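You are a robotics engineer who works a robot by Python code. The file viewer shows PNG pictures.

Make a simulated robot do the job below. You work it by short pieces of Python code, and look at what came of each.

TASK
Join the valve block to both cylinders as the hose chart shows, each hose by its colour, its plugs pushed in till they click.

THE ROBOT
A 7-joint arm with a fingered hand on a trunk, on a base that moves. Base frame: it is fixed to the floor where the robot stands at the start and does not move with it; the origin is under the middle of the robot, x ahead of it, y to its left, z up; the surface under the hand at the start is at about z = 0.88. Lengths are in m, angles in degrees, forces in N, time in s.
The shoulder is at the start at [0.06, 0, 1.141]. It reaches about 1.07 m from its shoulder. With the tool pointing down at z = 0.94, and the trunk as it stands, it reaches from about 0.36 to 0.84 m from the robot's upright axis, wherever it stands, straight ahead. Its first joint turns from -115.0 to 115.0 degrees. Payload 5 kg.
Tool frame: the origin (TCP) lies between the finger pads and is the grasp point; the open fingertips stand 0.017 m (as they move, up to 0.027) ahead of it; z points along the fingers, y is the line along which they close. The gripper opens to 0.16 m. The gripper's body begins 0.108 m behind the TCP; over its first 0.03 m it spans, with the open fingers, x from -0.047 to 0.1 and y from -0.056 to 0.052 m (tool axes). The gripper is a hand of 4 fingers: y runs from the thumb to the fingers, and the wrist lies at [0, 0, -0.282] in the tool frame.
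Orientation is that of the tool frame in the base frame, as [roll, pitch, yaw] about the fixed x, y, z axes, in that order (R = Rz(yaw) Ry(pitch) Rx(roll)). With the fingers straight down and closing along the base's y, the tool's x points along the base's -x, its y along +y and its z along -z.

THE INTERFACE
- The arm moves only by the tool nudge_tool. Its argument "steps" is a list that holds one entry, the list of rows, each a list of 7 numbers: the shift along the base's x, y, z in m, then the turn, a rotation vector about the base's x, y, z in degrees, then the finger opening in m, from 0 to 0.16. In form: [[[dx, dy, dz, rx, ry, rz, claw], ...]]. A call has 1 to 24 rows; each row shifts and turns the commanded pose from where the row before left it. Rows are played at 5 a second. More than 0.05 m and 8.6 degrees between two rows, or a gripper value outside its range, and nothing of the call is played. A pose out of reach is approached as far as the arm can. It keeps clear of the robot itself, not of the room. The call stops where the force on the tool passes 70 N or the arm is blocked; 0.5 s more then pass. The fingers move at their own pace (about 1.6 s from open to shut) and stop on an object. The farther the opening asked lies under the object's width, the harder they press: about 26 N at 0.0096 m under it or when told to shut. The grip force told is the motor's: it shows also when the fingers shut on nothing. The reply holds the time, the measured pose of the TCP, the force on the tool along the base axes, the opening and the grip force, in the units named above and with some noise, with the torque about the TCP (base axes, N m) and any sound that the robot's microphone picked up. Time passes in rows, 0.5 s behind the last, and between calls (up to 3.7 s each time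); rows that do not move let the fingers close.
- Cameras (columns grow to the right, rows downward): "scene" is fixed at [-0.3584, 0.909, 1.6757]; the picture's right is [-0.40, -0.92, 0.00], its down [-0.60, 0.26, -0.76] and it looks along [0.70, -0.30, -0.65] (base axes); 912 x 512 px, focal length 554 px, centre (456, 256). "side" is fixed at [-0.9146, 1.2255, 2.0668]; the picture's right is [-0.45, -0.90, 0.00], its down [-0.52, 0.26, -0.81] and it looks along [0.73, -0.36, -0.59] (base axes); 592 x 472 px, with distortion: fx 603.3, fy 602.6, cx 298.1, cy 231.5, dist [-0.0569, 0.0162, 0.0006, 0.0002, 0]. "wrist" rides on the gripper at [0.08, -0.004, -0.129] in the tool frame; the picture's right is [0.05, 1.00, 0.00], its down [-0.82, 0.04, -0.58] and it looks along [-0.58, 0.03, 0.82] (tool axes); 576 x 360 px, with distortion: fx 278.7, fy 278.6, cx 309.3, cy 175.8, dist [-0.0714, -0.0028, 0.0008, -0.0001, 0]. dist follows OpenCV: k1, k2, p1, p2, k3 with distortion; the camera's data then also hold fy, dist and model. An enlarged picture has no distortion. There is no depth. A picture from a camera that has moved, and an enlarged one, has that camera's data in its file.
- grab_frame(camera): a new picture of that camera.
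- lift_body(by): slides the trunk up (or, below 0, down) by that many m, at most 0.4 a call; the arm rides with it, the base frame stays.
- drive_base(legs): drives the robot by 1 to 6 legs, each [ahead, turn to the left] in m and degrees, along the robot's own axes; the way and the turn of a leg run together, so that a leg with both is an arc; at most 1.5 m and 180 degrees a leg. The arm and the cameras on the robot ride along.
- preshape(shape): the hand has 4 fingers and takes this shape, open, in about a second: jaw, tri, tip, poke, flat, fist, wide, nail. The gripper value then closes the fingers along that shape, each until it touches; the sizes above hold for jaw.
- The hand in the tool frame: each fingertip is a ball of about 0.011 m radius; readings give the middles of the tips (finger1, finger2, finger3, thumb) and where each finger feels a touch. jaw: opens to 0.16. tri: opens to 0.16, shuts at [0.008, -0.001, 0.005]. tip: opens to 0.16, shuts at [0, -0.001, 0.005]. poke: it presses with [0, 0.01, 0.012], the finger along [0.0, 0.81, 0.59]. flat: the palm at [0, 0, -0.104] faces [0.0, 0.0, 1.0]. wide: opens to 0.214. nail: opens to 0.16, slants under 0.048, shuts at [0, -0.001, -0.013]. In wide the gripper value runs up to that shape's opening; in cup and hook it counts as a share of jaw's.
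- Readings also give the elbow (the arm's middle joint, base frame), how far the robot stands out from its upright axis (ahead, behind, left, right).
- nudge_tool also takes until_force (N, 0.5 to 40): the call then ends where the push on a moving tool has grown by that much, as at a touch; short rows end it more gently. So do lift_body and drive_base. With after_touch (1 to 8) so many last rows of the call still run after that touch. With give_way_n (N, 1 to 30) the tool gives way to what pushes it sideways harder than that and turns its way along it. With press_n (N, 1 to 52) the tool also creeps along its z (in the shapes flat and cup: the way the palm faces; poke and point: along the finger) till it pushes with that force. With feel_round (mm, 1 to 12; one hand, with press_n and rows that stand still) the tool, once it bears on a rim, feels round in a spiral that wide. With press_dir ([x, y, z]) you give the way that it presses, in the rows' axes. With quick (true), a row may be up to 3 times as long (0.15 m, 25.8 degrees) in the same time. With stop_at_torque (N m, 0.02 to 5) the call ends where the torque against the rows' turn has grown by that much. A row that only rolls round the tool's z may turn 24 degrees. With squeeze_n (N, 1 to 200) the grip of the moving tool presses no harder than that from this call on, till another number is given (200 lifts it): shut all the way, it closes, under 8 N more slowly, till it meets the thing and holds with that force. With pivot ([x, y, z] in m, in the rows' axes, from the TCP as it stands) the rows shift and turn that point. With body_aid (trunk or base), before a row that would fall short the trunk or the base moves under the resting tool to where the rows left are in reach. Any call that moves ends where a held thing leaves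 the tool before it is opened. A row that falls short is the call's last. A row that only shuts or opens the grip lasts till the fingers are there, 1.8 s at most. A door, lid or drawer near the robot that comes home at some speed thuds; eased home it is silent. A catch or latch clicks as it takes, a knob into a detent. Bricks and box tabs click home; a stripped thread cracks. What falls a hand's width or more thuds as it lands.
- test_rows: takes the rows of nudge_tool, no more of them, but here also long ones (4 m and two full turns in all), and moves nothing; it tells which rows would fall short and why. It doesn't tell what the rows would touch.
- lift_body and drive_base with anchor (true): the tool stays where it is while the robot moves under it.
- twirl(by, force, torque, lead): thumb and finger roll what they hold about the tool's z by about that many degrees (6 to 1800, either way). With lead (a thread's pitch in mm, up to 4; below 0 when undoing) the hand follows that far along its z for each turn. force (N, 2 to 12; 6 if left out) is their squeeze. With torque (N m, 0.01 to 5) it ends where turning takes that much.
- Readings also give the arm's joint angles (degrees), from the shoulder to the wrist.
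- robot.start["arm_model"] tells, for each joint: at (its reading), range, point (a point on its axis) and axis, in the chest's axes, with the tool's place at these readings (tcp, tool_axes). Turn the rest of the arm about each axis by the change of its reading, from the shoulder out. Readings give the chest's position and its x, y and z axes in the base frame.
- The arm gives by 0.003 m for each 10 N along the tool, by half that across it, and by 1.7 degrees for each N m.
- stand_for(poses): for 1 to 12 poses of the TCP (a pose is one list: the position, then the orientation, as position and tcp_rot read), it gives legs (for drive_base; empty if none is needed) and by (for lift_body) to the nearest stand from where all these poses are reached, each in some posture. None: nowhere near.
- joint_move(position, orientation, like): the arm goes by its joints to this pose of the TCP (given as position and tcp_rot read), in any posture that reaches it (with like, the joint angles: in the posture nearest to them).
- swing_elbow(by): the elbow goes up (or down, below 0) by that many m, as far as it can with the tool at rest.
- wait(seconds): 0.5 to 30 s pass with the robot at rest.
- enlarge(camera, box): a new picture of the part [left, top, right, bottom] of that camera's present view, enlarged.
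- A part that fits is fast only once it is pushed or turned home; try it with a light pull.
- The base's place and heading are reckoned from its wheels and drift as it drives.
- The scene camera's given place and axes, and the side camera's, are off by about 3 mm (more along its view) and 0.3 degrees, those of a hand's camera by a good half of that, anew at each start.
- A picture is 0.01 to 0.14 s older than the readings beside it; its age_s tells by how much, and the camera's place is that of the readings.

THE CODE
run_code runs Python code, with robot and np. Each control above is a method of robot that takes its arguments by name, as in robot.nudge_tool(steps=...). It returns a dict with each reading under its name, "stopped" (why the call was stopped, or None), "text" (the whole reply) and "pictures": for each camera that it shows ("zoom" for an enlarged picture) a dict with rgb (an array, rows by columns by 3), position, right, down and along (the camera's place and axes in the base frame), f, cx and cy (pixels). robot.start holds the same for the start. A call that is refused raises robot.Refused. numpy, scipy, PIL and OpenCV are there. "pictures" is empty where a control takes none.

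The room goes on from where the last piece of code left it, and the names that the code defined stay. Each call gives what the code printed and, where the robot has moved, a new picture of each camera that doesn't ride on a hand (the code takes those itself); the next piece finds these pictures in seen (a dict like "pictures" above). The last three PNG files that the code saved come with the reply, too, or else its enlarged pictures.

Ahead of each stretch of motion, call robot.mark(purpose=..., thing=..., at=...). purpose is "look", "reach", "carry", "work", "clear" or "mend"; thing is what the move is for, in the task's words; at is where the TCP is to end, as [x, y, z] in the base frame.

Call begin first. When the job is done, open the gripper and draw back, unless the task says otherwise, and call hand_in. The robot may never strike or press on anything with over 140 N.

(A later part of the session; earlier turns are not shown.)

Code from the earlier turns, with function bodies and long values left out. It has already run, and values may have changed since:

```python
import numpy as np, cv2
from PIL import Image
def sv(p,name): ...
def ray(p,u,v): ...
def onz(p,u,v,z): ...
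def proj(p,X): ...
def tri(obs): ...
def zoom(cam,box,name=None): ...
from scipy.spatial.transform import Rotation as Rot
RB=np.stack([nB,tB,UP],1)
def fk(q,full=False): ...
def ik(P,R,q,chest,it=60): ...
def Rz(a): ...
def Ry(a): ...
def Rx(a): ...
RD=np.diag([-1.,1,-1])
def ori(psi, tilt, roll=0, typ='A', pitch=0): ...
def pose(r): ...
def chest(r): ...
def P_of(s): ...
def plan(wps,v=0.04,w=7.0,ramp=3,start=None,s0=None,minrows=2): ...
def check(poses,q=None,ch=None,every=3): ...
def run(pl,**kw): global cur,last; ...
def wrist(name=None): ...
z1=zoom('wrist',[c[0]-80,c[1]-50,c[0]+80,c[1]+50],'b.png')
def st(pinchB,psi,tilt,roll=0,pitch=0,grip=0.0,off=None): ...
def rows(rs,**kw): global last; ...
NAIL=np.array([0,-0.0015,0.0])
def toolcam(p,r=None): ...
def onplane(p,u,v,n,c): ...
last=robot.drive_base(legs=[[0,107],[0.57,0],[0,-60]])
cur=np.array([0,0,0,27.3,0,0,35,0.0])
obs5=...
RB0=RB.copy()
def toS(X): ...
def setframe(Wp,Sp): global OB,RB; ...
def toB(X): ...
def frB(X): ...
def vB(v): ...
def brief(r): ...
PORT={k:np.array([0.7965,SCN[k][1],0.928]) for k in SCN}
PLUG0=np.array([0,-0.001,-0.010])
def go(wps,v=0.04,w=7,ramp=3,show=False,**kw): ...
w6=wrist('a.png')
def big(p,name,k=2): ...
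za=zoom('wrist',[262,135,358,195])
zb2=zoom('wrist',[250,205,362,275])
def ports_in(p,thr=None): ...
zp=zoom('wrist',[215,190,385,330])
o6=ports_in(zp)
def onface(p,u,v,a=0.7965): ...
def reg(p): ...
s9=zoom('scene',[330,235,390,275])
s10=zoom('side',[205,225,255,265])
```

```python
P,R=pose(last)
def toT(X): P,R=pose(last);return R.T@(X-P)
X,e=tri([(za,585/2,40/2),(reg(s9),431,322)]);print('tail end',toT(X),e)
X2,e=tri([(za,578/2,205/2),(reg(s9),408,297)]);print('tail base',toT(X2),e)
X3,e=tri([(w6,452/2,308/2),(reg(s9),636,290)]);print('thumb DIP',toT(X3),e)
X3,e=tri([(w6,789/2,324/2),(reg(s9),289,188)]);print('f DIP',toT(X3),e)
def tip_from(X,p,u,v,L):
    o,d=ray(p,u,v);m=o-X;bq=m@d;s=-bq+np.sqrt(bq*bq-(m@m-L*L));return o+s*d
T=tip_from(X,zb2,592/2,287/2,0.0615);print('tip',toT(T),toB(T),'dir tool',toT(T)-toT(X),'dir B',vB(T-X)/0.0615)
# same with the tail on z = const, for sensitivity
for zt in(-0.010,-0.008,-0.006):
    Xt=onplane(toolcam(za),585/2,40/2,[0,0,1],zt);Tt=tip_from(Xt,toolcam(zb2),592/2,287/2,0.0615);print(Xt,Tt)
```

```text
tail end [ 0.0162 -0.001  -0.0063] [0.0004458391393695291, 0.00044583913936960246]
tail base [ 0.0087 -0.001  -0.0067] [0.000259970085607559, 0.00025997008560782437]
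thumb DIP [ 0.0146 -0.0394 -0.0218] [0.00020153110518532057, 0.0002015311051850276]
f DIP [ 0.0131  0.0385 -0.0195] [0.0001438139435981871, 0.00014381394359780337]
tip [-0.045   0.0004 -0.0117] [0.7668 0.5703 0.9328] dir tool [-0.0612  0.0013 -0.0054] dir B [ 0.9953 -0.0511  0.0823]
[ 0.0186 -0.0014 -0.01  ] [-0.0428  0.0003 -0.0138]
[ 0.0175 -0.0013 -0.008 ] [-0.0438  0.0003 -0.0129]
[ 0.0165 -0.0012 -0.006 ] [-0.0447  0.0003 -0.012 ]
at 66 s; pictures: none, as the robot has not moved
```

```python
for k in PORT: PORT[k]=PORT[k]+np.array([0,-0.0003,0.0007])
def unit(v): v=np.asarray(v,float);return v/np.linalg.norm(v)
def aim(tipB,Tt,dt,roll,typ='A',grip=0.0):
    """state that puts the pin tip (tool point Tt, axis dt) at tipB, pointing into the ports"""
    nom=np.array([-1.,0,0]) if typ=='A' else np.array([1.,0,0]);dt=unit(dt)
    ax=np.cross(dt,nom);C=Rot.from_rotvec(ax/(np.linalg.norm(ax)+1e-12)*np.arccos(np.clip(dt@nom,-1,1))).as_matrix()
    R=ori(0 if typ=='A' else -180,0,roll)@C
    ps,pt,ro=Rot.from_matrix(RB.T@R@RD).as_euler('ZYX',degrees=True)
    if typ=='B' and ps>0: ps-=360
    return np.r_[toB(frB(tipB)-R@Tt),ps,0,ro,-pt,grip]
Tt=np.array([-0.045,0.0004,-0.0115]);dt=unit([-0.997,0.02,-0.07])
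s=aim(PORT['3']-[0.006,0,0],Tt,dt,50);print(s)
robot.mark(purpose='work',thing='red hose plug into valve port 3',at=frB(s[:3]+[0.03,0,0]).tolist())
go([s],v=0.01,w=2.5,ramp=2)
P,R=pose(last);print('tip',toB(P+R@Tt),vB(R@dt));print([toB(P+R@np.array(t)) for t in last['fingertips']])
zb2=zoom('wrist',[250,195,362,265]);big(zb2,'a.png');s8=zoom('scene',[270,170,430,290],'b.png')
```

```text
[ 0.7448  0.5762  0.9237  2.3415  0.     50.0707 -3.4591  0.    ]
t 67.1 B [0.7449 0.5763 0.9243] F(B) [ 0.8  0.2 -0.8] M [ 0.   -0.02  0.03] gap 0.0062 gf 14.6 q [54.1, 61.0, 10.9, 64.3, 7.2, 96.3, -151.6]
    fingertips: [[0.0293, 0.0939, 0.0037], [0.001, 0.0138, -0.0121], [-0.03, 0.0939, 0.0052], [0.0, -0.0168, -0.0142]]
    touch: [-, [0.0002, 0.006, -0.0091], -, [0.0005, -0.0079, -0.0093]]
tip [0.7906 0.5698 0.9291] [ 1.      0.0041 -0.0025]
[array([0.7172, 0.6382, 0.9957]), array([0.7451, 0.5759, 0.9427]), array([0.7762, 0.642 , 0.991 ]), array([0.7456, 0.5547, 0.9205])]
at 67 s; pictures: scene, side, a.png, b.png
```

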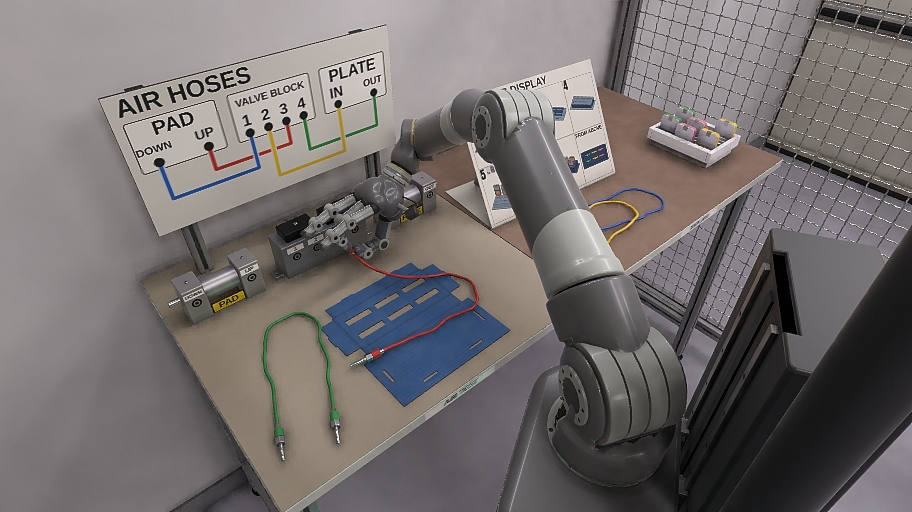

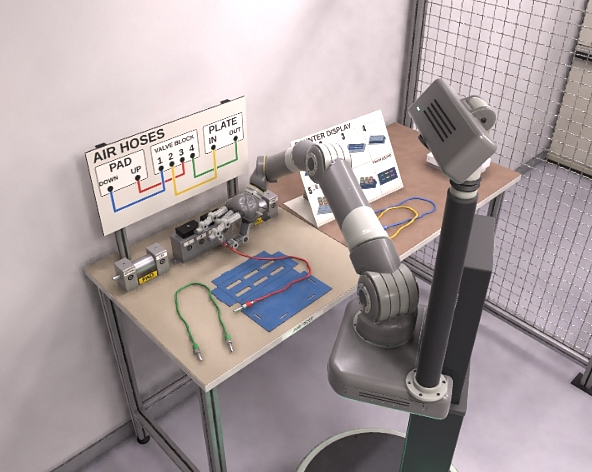

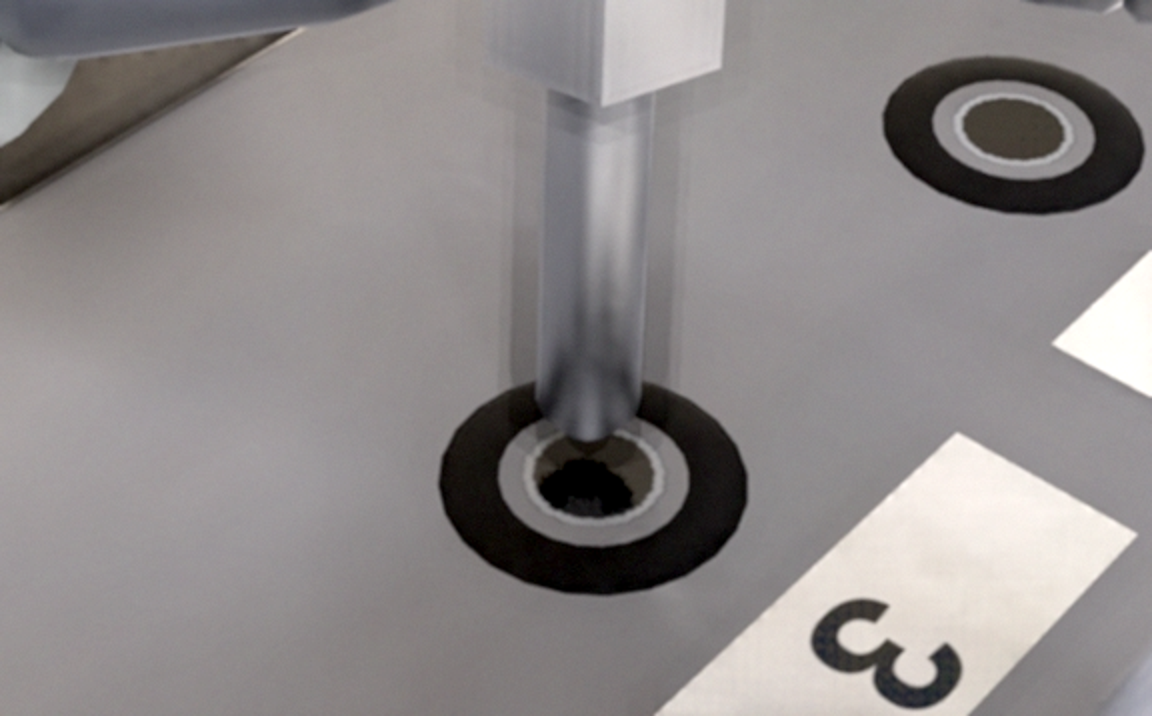

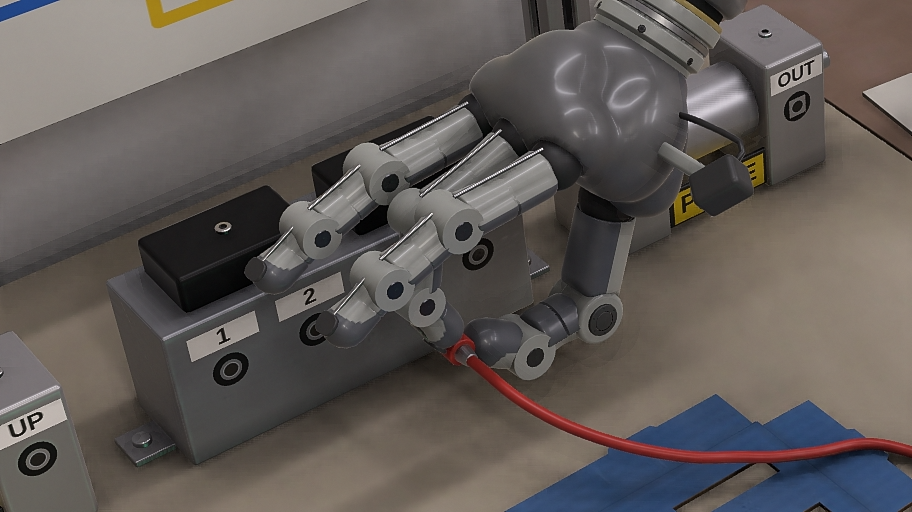

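```python
def push(dist,step=0.002,grip=0.0,lat=(0,0),**kw):
    n=int(np.ceil(abs(dist)/step));d=RB@np.array([dist,lat[0],lat[1]])/n
    r=rows([list(d)+[0,0,0,grip]]*n,**kw);P,R=pose(last);print('    tip',toB(P+R@Tt));return r
push(0.034,lat=(-0.0003,-0.0002),until_force=10)
zb2=zoom('wrist',[230,140,390,240]);big(zb2,'a.png');s8=zoom('scene',[270,170,430,290],'b.png')
```

```text
t 70.3 B [0.7669 0.5757 0.9246] F(B) [-2.3 -0.2  1.3] M [ 0.03 -0.04 -0.01] gap 0.0059 gf 15.0 q [53.0, 64.5, 10.9, 57.1, 5.4, 99.6, -150.4]
    fingertips: [[0.0293, 0.0939, 0.0037], [0.001, 0.0138, -0.0121], [-0.03, 0.0939, 0.0052], [0.0, -0.0168, -0.0142]]
    touch: [-, [-0.0001, 0.006, -0.0077], -, [0.0011, -0.0084, -0.0087]]
    stopped in row 14: the force on the tool changed by as much as was asked; the commanded pose now lies on the row's line, as far along as the tool got
    tip [0.8126 0.5691 0.9295]
at 70 s; pictures: scene, side, a.png, b.png
```

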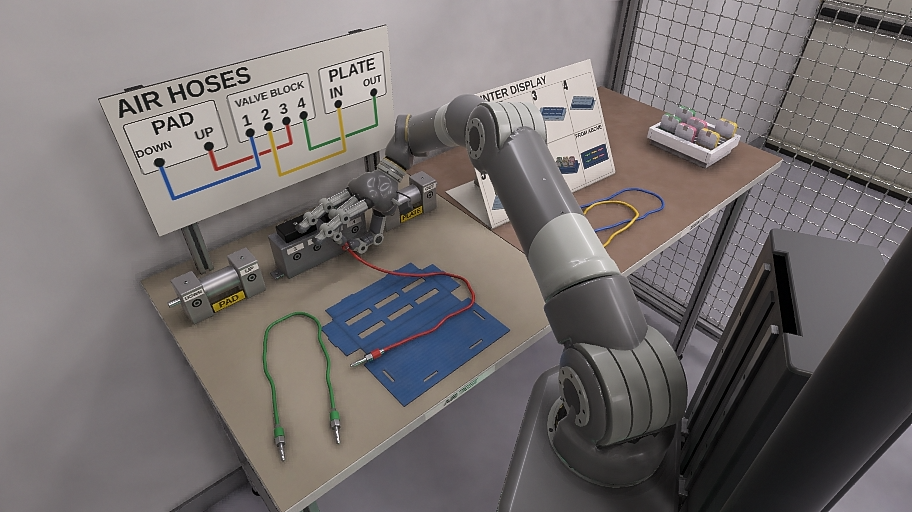

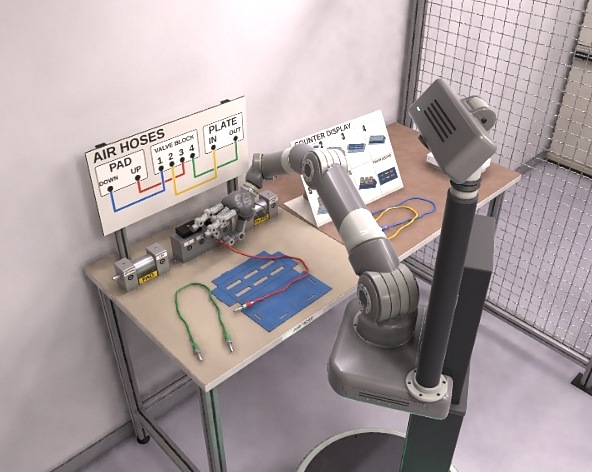

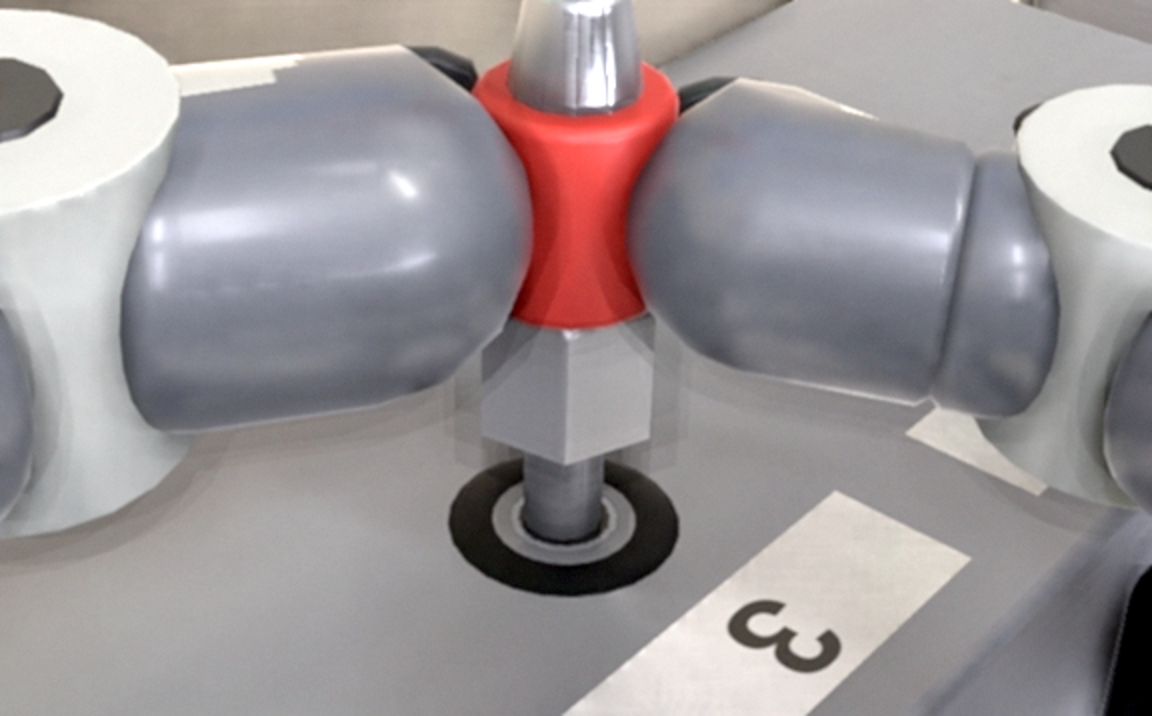

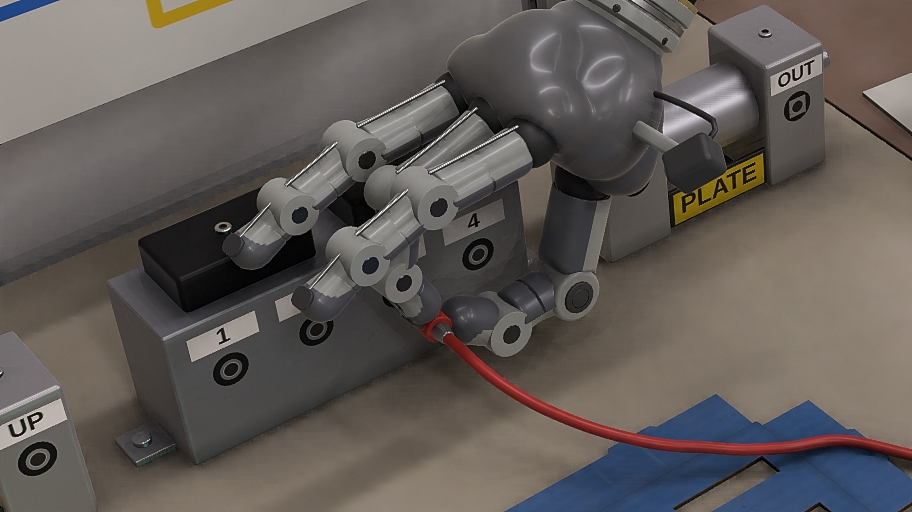

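```python
push(0.012,step=0.001,until_force=20,squeeze_n=20)
zb2=zoom('wrist',[230,140,390,240]);big(zb2,'a.png')
```

```text
t 73.1 B [0.776  0.5757 0.9252] F(B) [-10.8  -1.6   3.2] M [ 0.03 -0.09 -0.03] gap 0.0062 gf 20.0 q [52.5, 66.5, 11.0, 53.2, 4.5, 101.5, -150.0]
    fingertips: [[0.0297, 0.0951, 0.0036], [0.001, 0.0138, -0.0121], [-0.0306, 0.0946, 0.004], [0.0, -0.0168, -0.0142]]
    touch: [-, [0.0003, 0.0058, -0.0068], [-0.0308, 0.0879, 0.0093], [0.0004, -0.0079, -0.0078]]
    tip [0.8217 0.5691 0.9302]
at 73 s; pictures: scene, side, a.png
```

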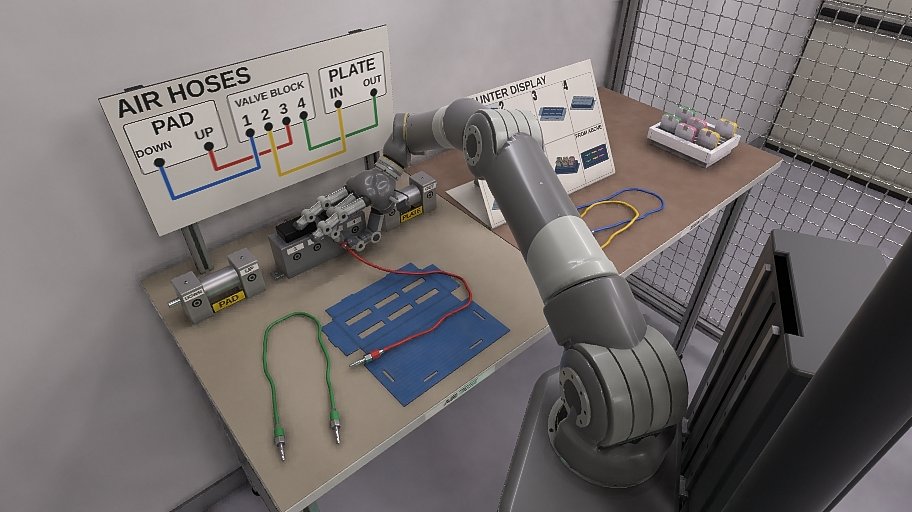

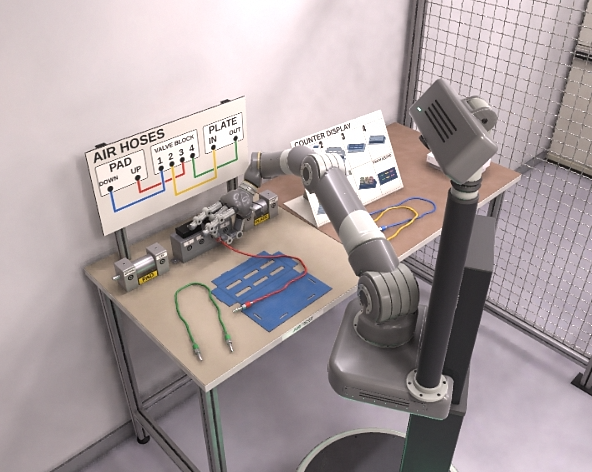

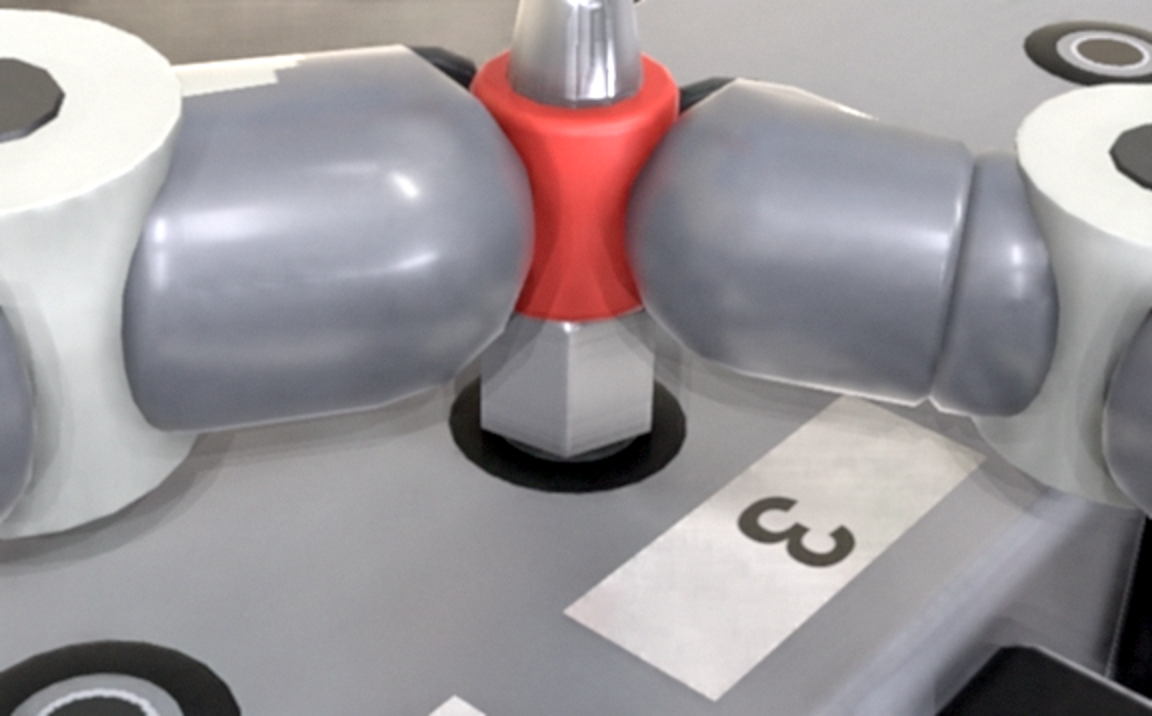

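```python
push(0.005,step=0.001,until_force=14)
zb2=zoom('wrist',[230,140,390,240]);big(zb2,'a.png');print(last['text'])
```

```text
t 74.6 B [0.7796 0.5752 0.9243] F(B) [-17.6  -2.    3.8] M [ 0.08 -0.18 -0.11] gap 0.0061 gf 19.9 q [52.3, 67.2, 11.0, 51.8, 4.2, 102.0, -149.7]
    fingertips: [[0.0297, 0.0951, 0.0036], [0.001, 0.0138, -0.0121], [-0.0306, 0.0946, 0.004], [0.0, -0.0168, -0.0142]]
    touch: [-, [0.0016, 0.0065, -0.0061], [-0.0312, 0.0881, 0.0099], [0.0026, -0.0081, -0.0071]]
    heard: snap
    tip [0.8253 0.5686 0.9294]
clock: 74.6
position: [0.5681, 0.7744, 0.9243]
tcp_rot: [129.7, -3.3, -160.0]
ft_force: [-16.2, -7.2, 3.8]
moment: [0.13, -0.15, -0.11]
finger_gap: 0.0061
finger_force: 19.9
shape: nail
fingertips: [[0.0297, 0.0951, 0.0036], [0.001, 0.0138, -0.0121], [-0.0306, 0.0946, 0.004], [0.0, -0.0168, -0.0142]]
touch: [-, [0.0016, 0.0065, -0.0061], [-0.0312, 0.0881, 0.0099], [0.0026, -0.0081, -0.0071]]
joint angles: [52.3, 67.2, 11.0, 51.8, 4.2, 102.0, -149.7]
elbow: [0.2864, 0.553, 1.2555]
joints allow a turn about the tool's z of: [360.0, -40.0]
trunk travel left (down, up): [-0.749, 0.241]
robot x, y, heading: [-0.1257, 0.534, 47.6]
stands out: [0.723, 0.302, 0.345, 0.61]
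chest position: [-0.1236, 0.5293, 1.1406]
chest axes: [[0.6749, 0.7379, 0.0015], [-0.7379, 0.6749, -0.0006], [-0.0015, -0.0007, 1.0]]
heard: snap
at 75 s; pictures: scene, side, a.png
```

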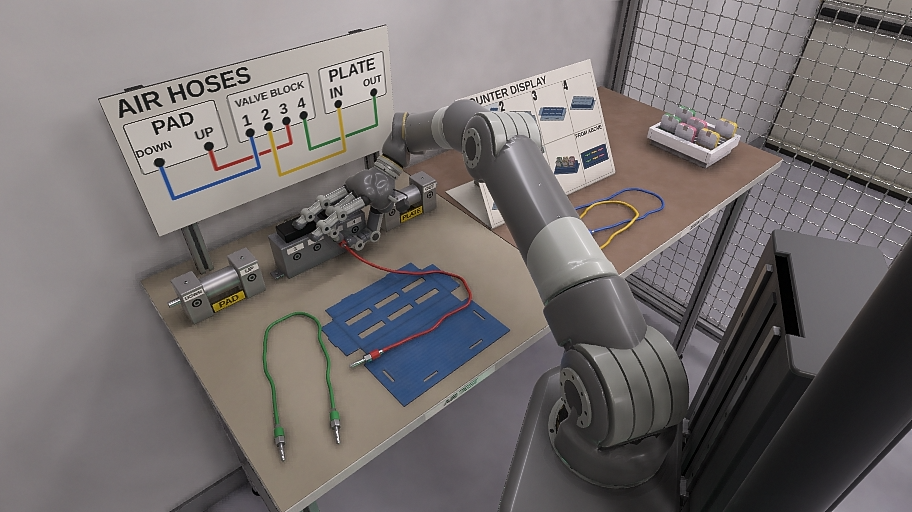

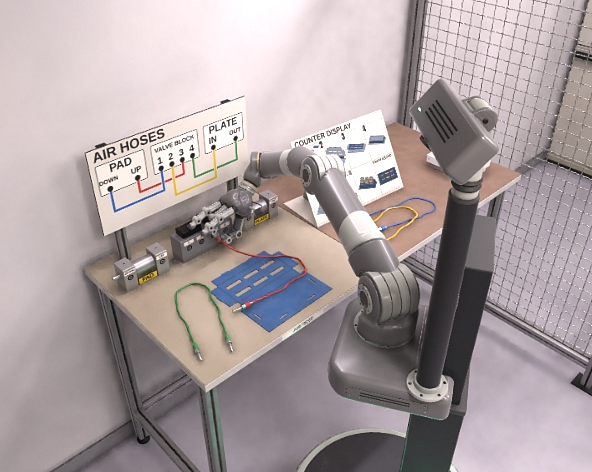

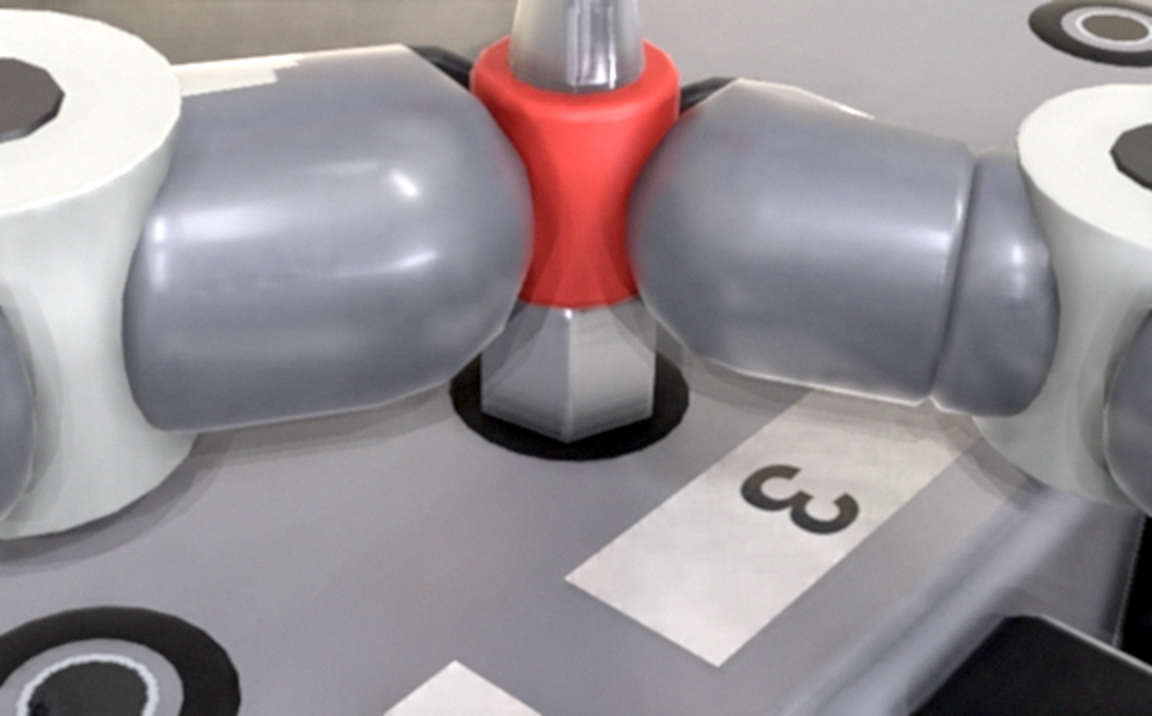

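```python
push(-0.005,step=0.0013)
zb2=zoom('wrist',[230,140,390,240]);big(zb2,'a.png');s11=zoom('scene',[300,300,460,400],'b.png')
```

```text
t 75.5 B [0.7793 0.5752 0.9244] F(B) [-4.6 -1.2  2. ] M [ 0.06 -0.1  -0.09] gap 0.0061 gf 20.2 q [52.5, 66.7, 11.0, 52.6, 4.4, 101.5, -149.8]
    fingertips: [[0.0297, 0.0951, 0.0036], [0.001, 0.0138, -0.0121], [-0.0306, 0.0946, 0.004], [0.0, -0.0168, -0.0142]]
    touch: [-, [0.0025, 0.0059, -0.0057], [-0.0315, 0.0877, 0.0093], [0.0029, -0.0088, -0.0074]]
    tip [0.825  0.5685 0.9295]
at 76 s; pictures: scene, side, a.png, b.png
```

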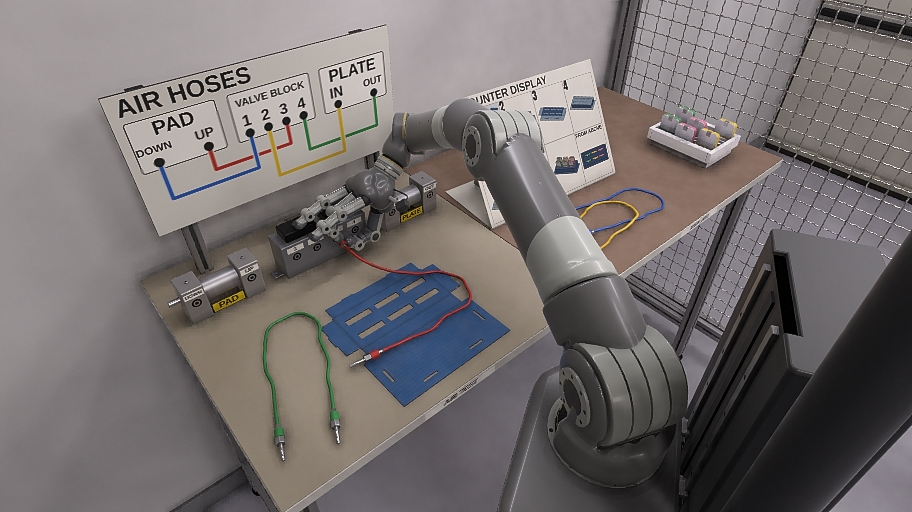

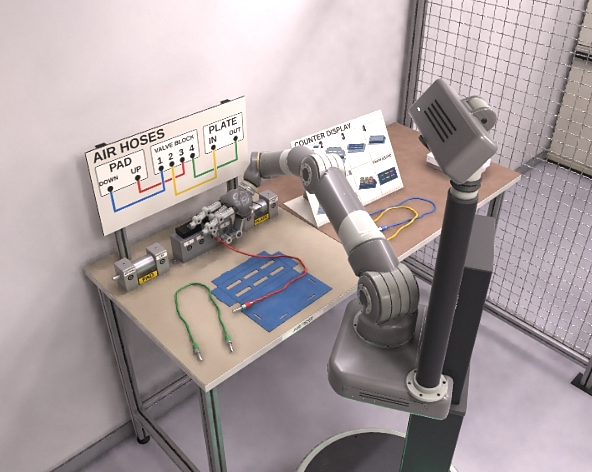

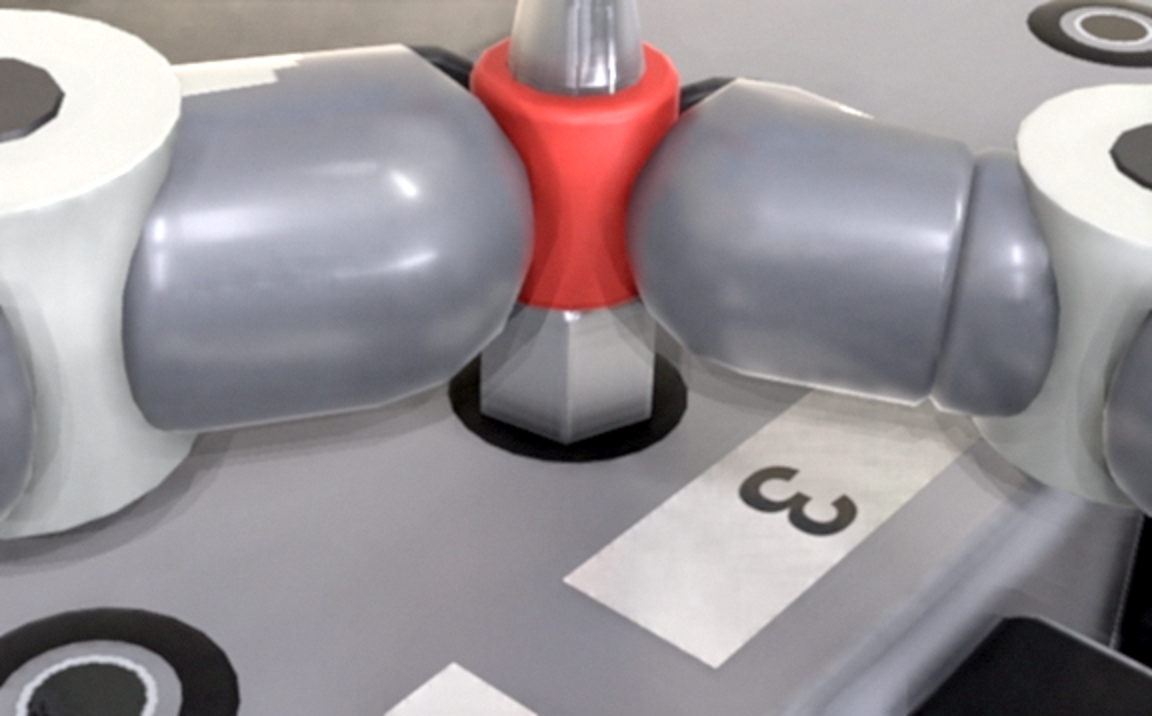

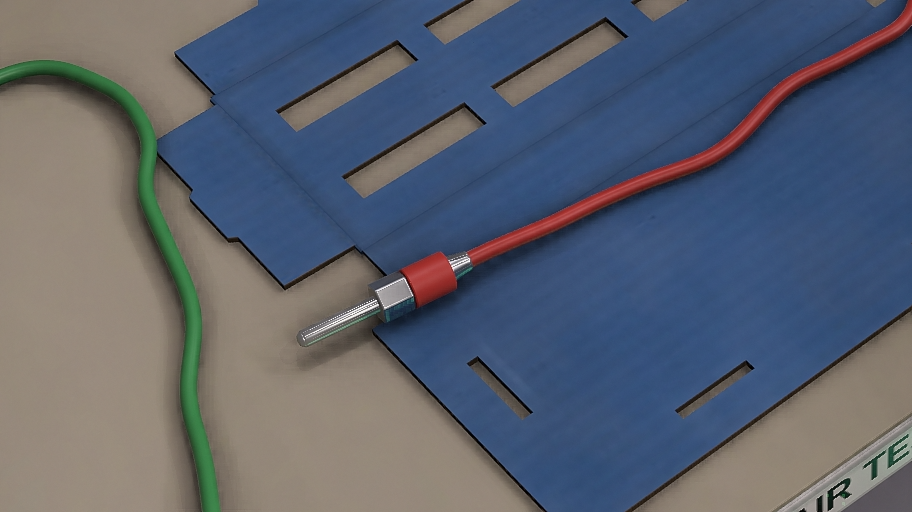

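```python
push(-0.005,step=0.0017)
zb2=zoom('wrist',[230,140,390,240]);big(zb2,'a.png')
def lying(p,tail,tip,z):
    A=toB(onz(p,*tail,z));B=toB(onz(p,*tip,z));d=unit(B-A);c=(A+0.0155*d+B-0.046*d)/2
    psi=np.degrees(np.arctan2(d[1],d[0]));print('sleeve',c,'psi',round(psi,1),'len',round(np.linalg.norm(B-A),4));return c,psi
c2,psi2=lying(reg(s11),(469,260),(305,338),0.8895)
```

```text
t 76.3 B [0.7783 0.5745 0.9248] F(B) [ 8.8 -0.1  1.6] M [ 0.03  0.   -0.01] gap 0.0061 gf 20.3 q [52.6, 66.2, 11.1, 53.5, 4.6, 101.2, -149.9]
    fingertips: [[0.0297, 0.0951, 0.0036], [0.001, 0.0138, -0.0121], [-0.0306, 0.0946, 0.004], [0.0, -0.0168, -0.0142]]
    touch: [-, [0.0014, 0.0056, -0.0061], [-0.0318, 0.0879, 0.0099], [0.0026, -0.0074, -0.0072]]
    tip [0.824  0.5679 0.9299]
sleeve [0.5067 0.6715 0.8895] psi 82.7 len 0.0634
at 76 s; pictures: scene, side, a.png
```

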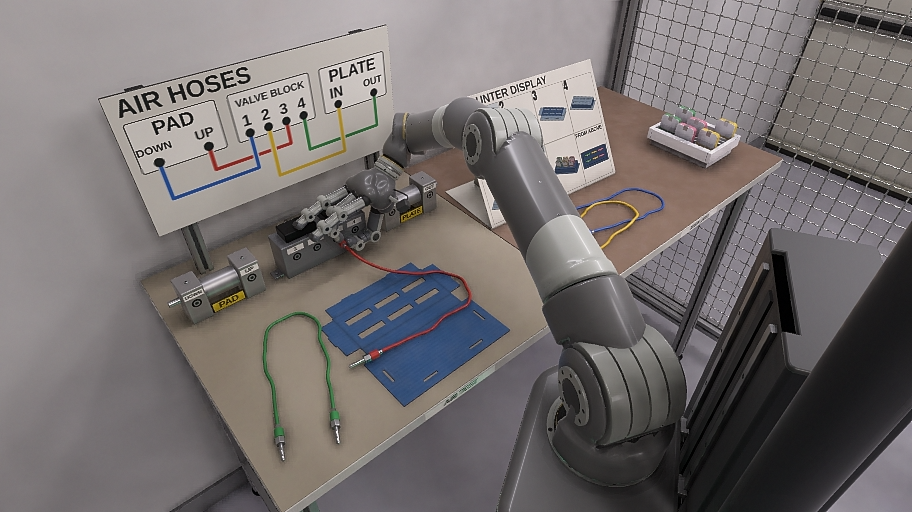

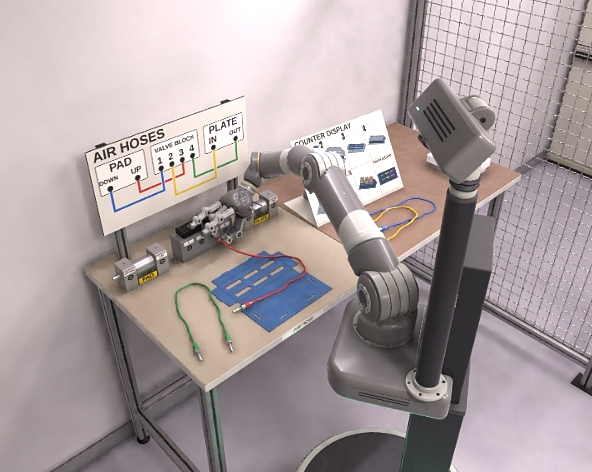

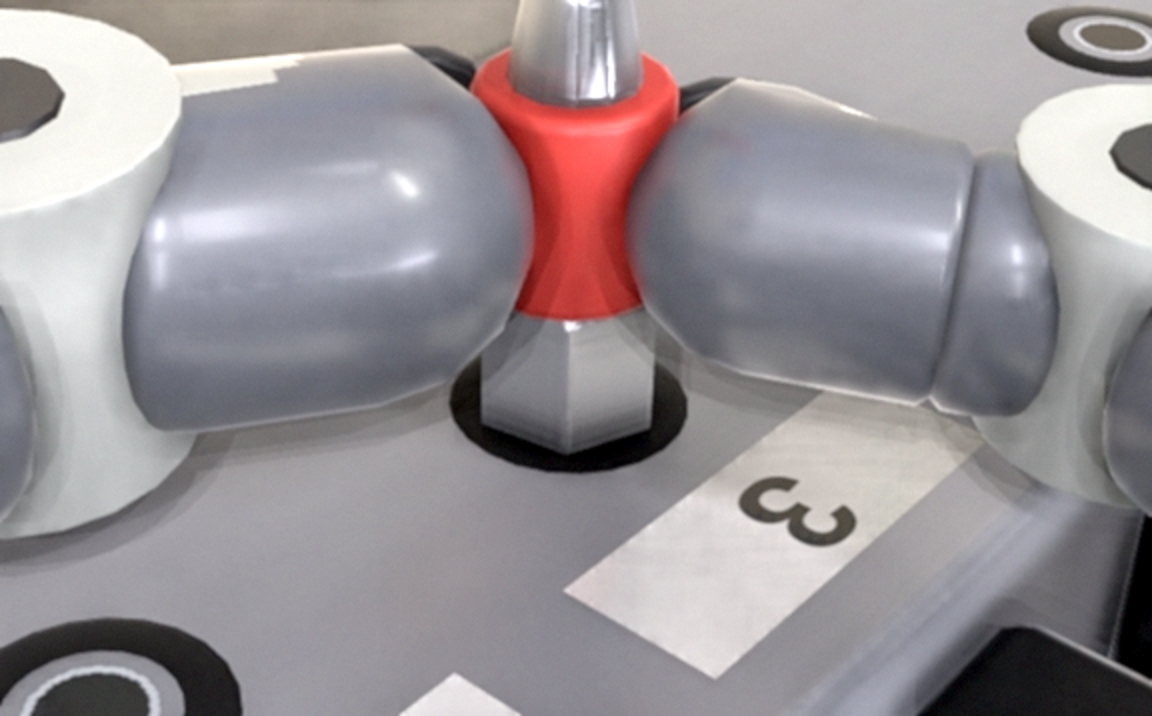

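```python
def release(grip=0.032):
    global cur
    rows([[0,0,0,0,0,0,grip]]);cur[7]=grip
def backoff(dz=0.03,dn=0.012,du=0.004,droll=-2):
    P,R=pose(last);s=cur.copy();s[:3]=toB(P-R[:,2]*dz)+[-dn,0,du];s[5]+=droll;return s
robot.mark(purpose='clear',thing='red hose plug in valve port 3',at=frB(backoff()[:3]).tolist())
release()
robot.mark(purpose='reach',thing='red hose, second plug',at=frB([c2[0],c2[1],0.881]).tolist())
go([backoff(),[0.71,0.555,0.995,-8,0,32,0,0.032],[0.58,0.63,0.995,-62,0,9,0,0.028],st([c2[0],c2[1],0.917],psi2-180,0,grip=0.026,off=NAIL)],v=0.035,w=7.5,show=True)
w=wrist('a.png');zg=zoom('wrist',[230,85,390,185],'b.png')
```

```text
t 78.4 B [0.7769 0.576  0.924 ] F(B) [ 0.3 -0.1  0.4] M [0.03 0.   0.03] gap 0.0319 gf 0.0 q [52.6, 66.2, 11.2, 53.4, 4.5, 101.3, -149.9]
    mean force: [0.93, -0.07, 0.01]
    fingertips: [[0.03, 0.1201, -0.0122], [-0.0005, 0.0265, -0.0118], [-0.0304, 0.1249, -0.0156], [0.0002, -0.0297, -0.0138]]
    mean F(B) [ 0.87 -0.35  0.01]
0 [0.775 0.567 0.931] [  53.   66.   11.   53.    4.  102. -150.]  elb [0.44 0.44 1.26] wr [0.79 0.35 1.11]
3 [0.727 0.554 0.988] [  52.   44.    6.   79.    9.   83. -141.]  elb [0.38 0.48 1.39] wr [0.72 0.39 1.21]
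6 [0.668 0.567 0.995] [  42.   27.   -1.  102.   15.   61. -117.]  elb [0.3  0.54 1.47] wr [0.63 0.46 1.25]
9 [0.623 0.599 0.995] [ 27.  18.  -8. 114.  10.  48. -83.]  elb [0.25 0.58 1.5 ] wr [0.57 0.54 1.27]
12 [0.58  0.63  0.995] [ 13.  13. -15. 119.  -1.  47. -45.]  elb [0.22 0.61 1.51] wr [0.54 0.61 1.27]
15 [0.536 0.655 0.96 ] [  4.  15. -18. 123.  -5.  46. -15.]  elb [0.23 0.63 1.5 ] wr [0.52 0.65 1.24]
18 [0.508 0.671 0.917] [  0.  19. -19. 126.  -1.  42.  -0.]  elb [0.25 0.65 1.49] wr [0.51 0.67 1.2 ]
t 82.7 B [0.5044 0.67   0.9169] F(B) [ 0.3 -0.6 -0.2] M [-0.02 -0.03  0.04] gap 0.0271 gf 0.0 q [4.8, 18.5, -14.1, 126.6, -3.1, 41.6, 2.4]
    fingertips: [[0.0296, 0.122, -0.0126], [-0.0003, 0.0243, -0.012], [-0.0304, 0.1249, -0.0156], [-0.0002, -0.0255, -0.0142]]
at 83 s; pictures: scene, side, a.png, b.png
```

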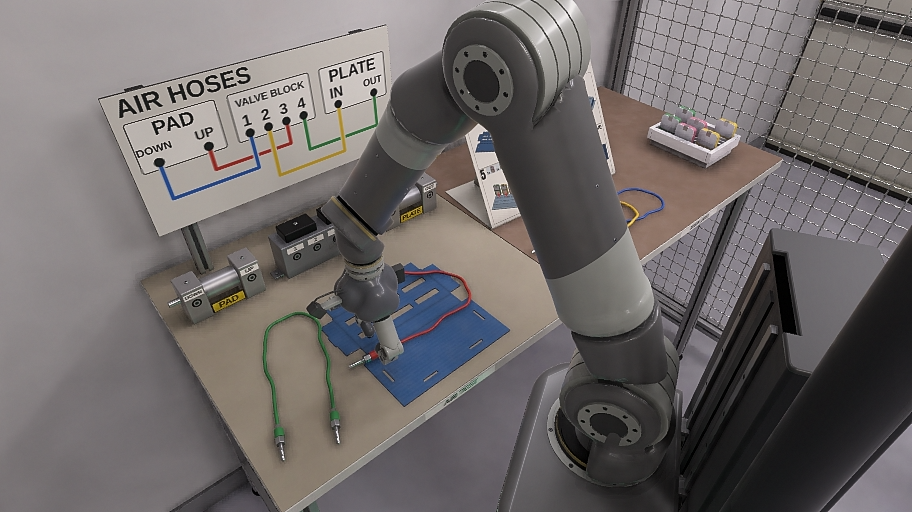

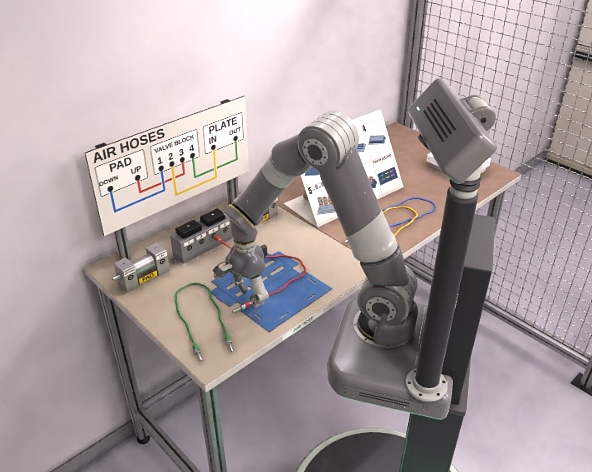

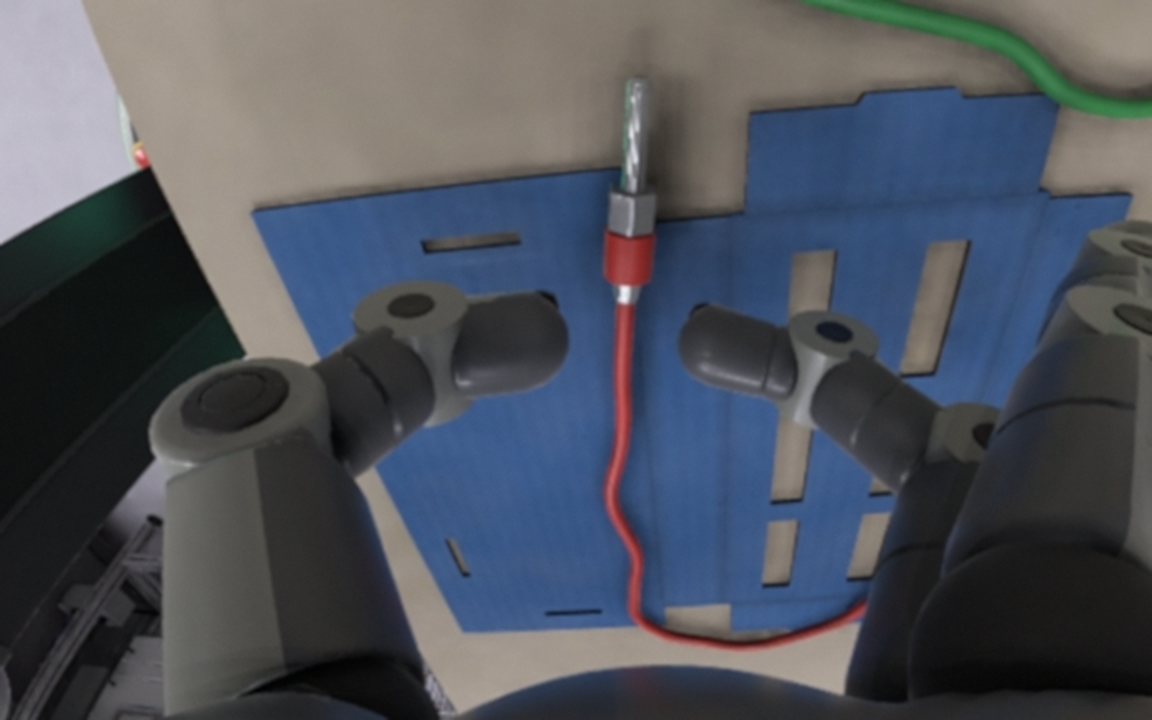

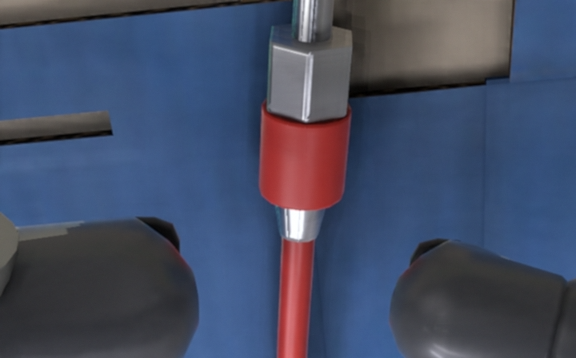

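```python
def sleeve(p,e1,e2,ztop):
    A=toB(onz(p,*e1,ztop));B=toB(onz(p,*e2,ztop));print('sleeve len',np.linalg.norm(A-B),(A+B)/2);return (A+B)/2
c=sleeve(zg,(306,122),(302,209),0.897)
c_,psi=lying(w,(625/2,297/2),(637/2,88/2),0.8895)
def down(c,psit,zs=0.88,grip=0.026,roll=0):
    go([st([c[0],c[1],zs+0.0015],psit,0,roll,grip=grip,off=NAIL)],v=0.015,ramp=2)
    rows([[0,0,0,0,0,0,grip]]*5,press_n=3)
def pinch():
    global cur
    rows([[0,0,0,0,0,0,0]]*3,press_n=3,squeeze_n=5);cur[7]=0
down(c,psi-180,zs=0.882)
zz=zoom('wrist',[230,120,390,220],'a.png')
```

```text
sleeve len 0.01579601368120945 [0.5097 0.6766 0.897 ]
sleeve [0.5093 0.6765 0.8895] psi 82.9 len 0.0624
t 84.0 B [0.5111 0.677  0.8826] F(B) [-0.5 -0.4 -0.1] M [ 0.03 -0.01  0.02] gap 0.0271 gf 0.0 q [5.9, 23.4, -12.3, 126.3, 0.8, 36.0, 1.8]
    fingertips: [[0.0296, 0.122, -0.0126], [-0.0003, 0.0243, -0.012], [-0.0304, 0.1249, -0.0156], [-0.0002, -0.0255, -0.0142]]
t 85.2 B [0.5107 0.6773 0.8807] F(B) [-0.7 -0.1  2.6] M [-0.03  0.05 -0.02] gap 0.0272 gf 0.0 q [6.1, 23.5, -12.2, 126.3, 0.9, 35.9, 1.8]
    mean force: [-0.04, -0.21, 1.51]
    fingertips: [[0.0296, 0.122, -0.0126], [-0.0003, 0.0243, -0.012], [-0.0304, 0.1249, -0.0156], [-0.0002, -0.0255, -0.0142]]
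    touch: [-, [-0.0055, 0.0183, -0.0021], -, [-0.0002, -0.0264, -0.0016]]
    mean F(B) [-0.1  -0.19  1.51]
at 85 s; pictures: scene, side, a.png
```

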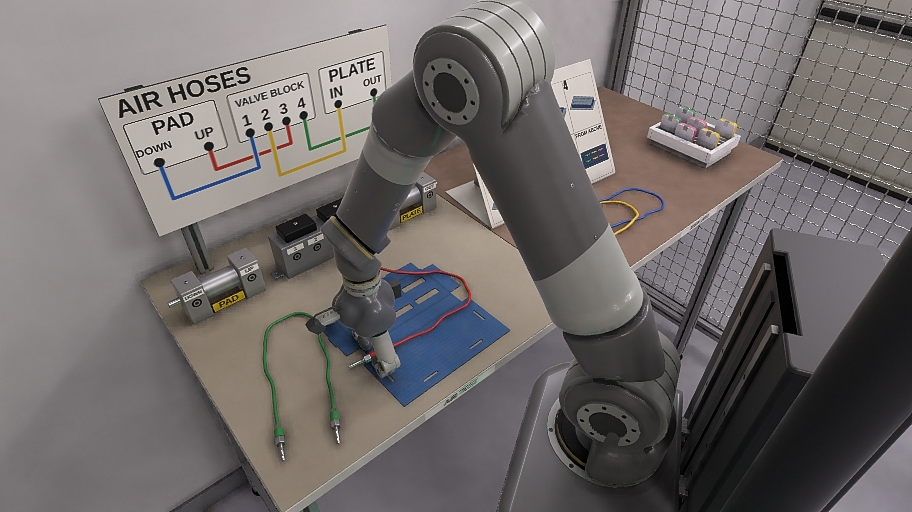

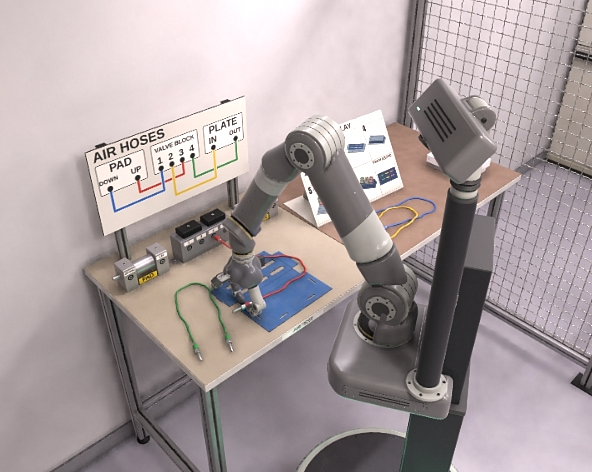

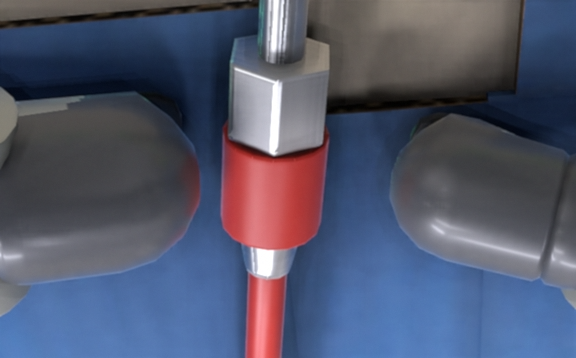

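```python
pinch()
robot.mark(purpose='carry',thing='red hose plug to PAD UP',at=frB([0.722,0.757,0.922]).tolist())
rows([[0,0,0.008,0,0,0,0]]*2,squeeze_n=20)
zz=zoom('wrist',[230,100,390,200],'a.png')
TtB=np.array([0.046,-0.0015,-0.009]);dtB=np.array([1.,0,0])
s=aim(PORT['UP']-[0.028,0,0],TtB,dtB,42,'B');print(s)
assert 0.004<last['finger_gap']<0.012
go([[0.53,0.70,0.955,-112,0,6,0,0],[0.63,0.752,0.95,-160,0,28,0,0],s],v=0.03,w=7,show=True)
zz=zoom('wrist',[230,60,390,160],'b.png');s12=zoom('scene',[200,220,330,330],'c.png')
```

```text
t 86.3 B [0.5108 0.6774 0.8809] F(B) [-0.7  0.2  1.9] M [-0.01  0.03  0.01] gap 0.011 gf 4.8 q [6.0, 23.5, -12.2, 126.3, 0.9, 35.8, 1.8]
    mean force: [-1.02, -0.16, 2.94]
    fingertips: [[0.0303, 0.1213, -0.0127], [0.0001, 0.0139, -0.0122], [-0.0304, 0.1249, -0.0156], [0.0, -0.0194, -0.0144]]
    touch: [-, [0.0004, 0.0095, -0.007], -, [-0.0001, -0.0124, -0.0083]]
    mean F(B) [-1.02  0.15  2.94]
t 87.3 B [0.5116 0.6781 0.897 ] F(B) [-0.1 -0.3  0.3] M [0.03 0.03 0.02] gap 0.0087 gf 20.0 q [5.4, 21.5, -12.8, 126.1, -0.6, 38.3, 2.0]
    fingertips: [[0.0295, 0.1049, 0.0013], [-0.0006, 0.0118, -0.0131], [-0.0295, 0.1034, 0.0013], [-0.0001, -0.0179, -0.0135]]
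    touch: [-, [-0.0002, 0.0053, -0.0124], -, [-0.0004, -0.009, -0.0122]]
[   0.7225    0.7552    0.923  -180.        0.       42.       -0.
    0.    ]
0 [0.513 0.681 0.906] [  4.  20. -14. 126.  -1.  39.   4.]  elb [0.26 0.65 1.49] wr [0.51 0.68 1.19]
3 [0.534 0.703 0.955] [ -7.  16. -20. 124.  -9.  42.  30.]  elb [0.22 0.65 1.5 ] wr [0.5  0.72 1.23]
6 [0.566 0.729 0.954] [-20.  22. -28. 119. -17.  42.  61.]  elb [0.23 0.7  1.49] wr [0.51 0.78 1.23]
9 [0.607 0.748 0.952] [-28.  33. -35. 106. -21.  53.  81.]  elb [0.25 0.77 1.45] wr [0.55 0.85 1.21]
12 [0.667 0.754 0.941] [-26.  51. -39.  84. -24.  74.  88.]  elb [0.3  0.83 1.36] wr [0.64 0.91 1.17]
15 [0.722 0.755 0.923] [-19.  68. -41.  58. -30.  96.  85.]  elb [0.36 0.84 1.26] wr [0.72 0.94 1.13]
t 91.0 B [0.7202 0.7545 0.9227] F(B) [-0.1 -1.  -0.3] M [-0.   -0.01  0.03] gap 0.0078 gf 20.5 q [-19.1, 67.9, -41.3, 58.2, -29.2, 96.4, 84.7]
    fingertips: [[0.0297, 0.1064, -0.0012], [0.0001, 0.0133, -0.0126], [-0.03, 0.0948, 0.0048], [-0.0003, -0.0186, -0.0153]]
    touch: [-, [0.0005, 0.0049, -0.0113], -, [0.0001, -0.0087, -0.0115]]
at 91 s; pictures: scene, side, a.png, b.png, c.png
```

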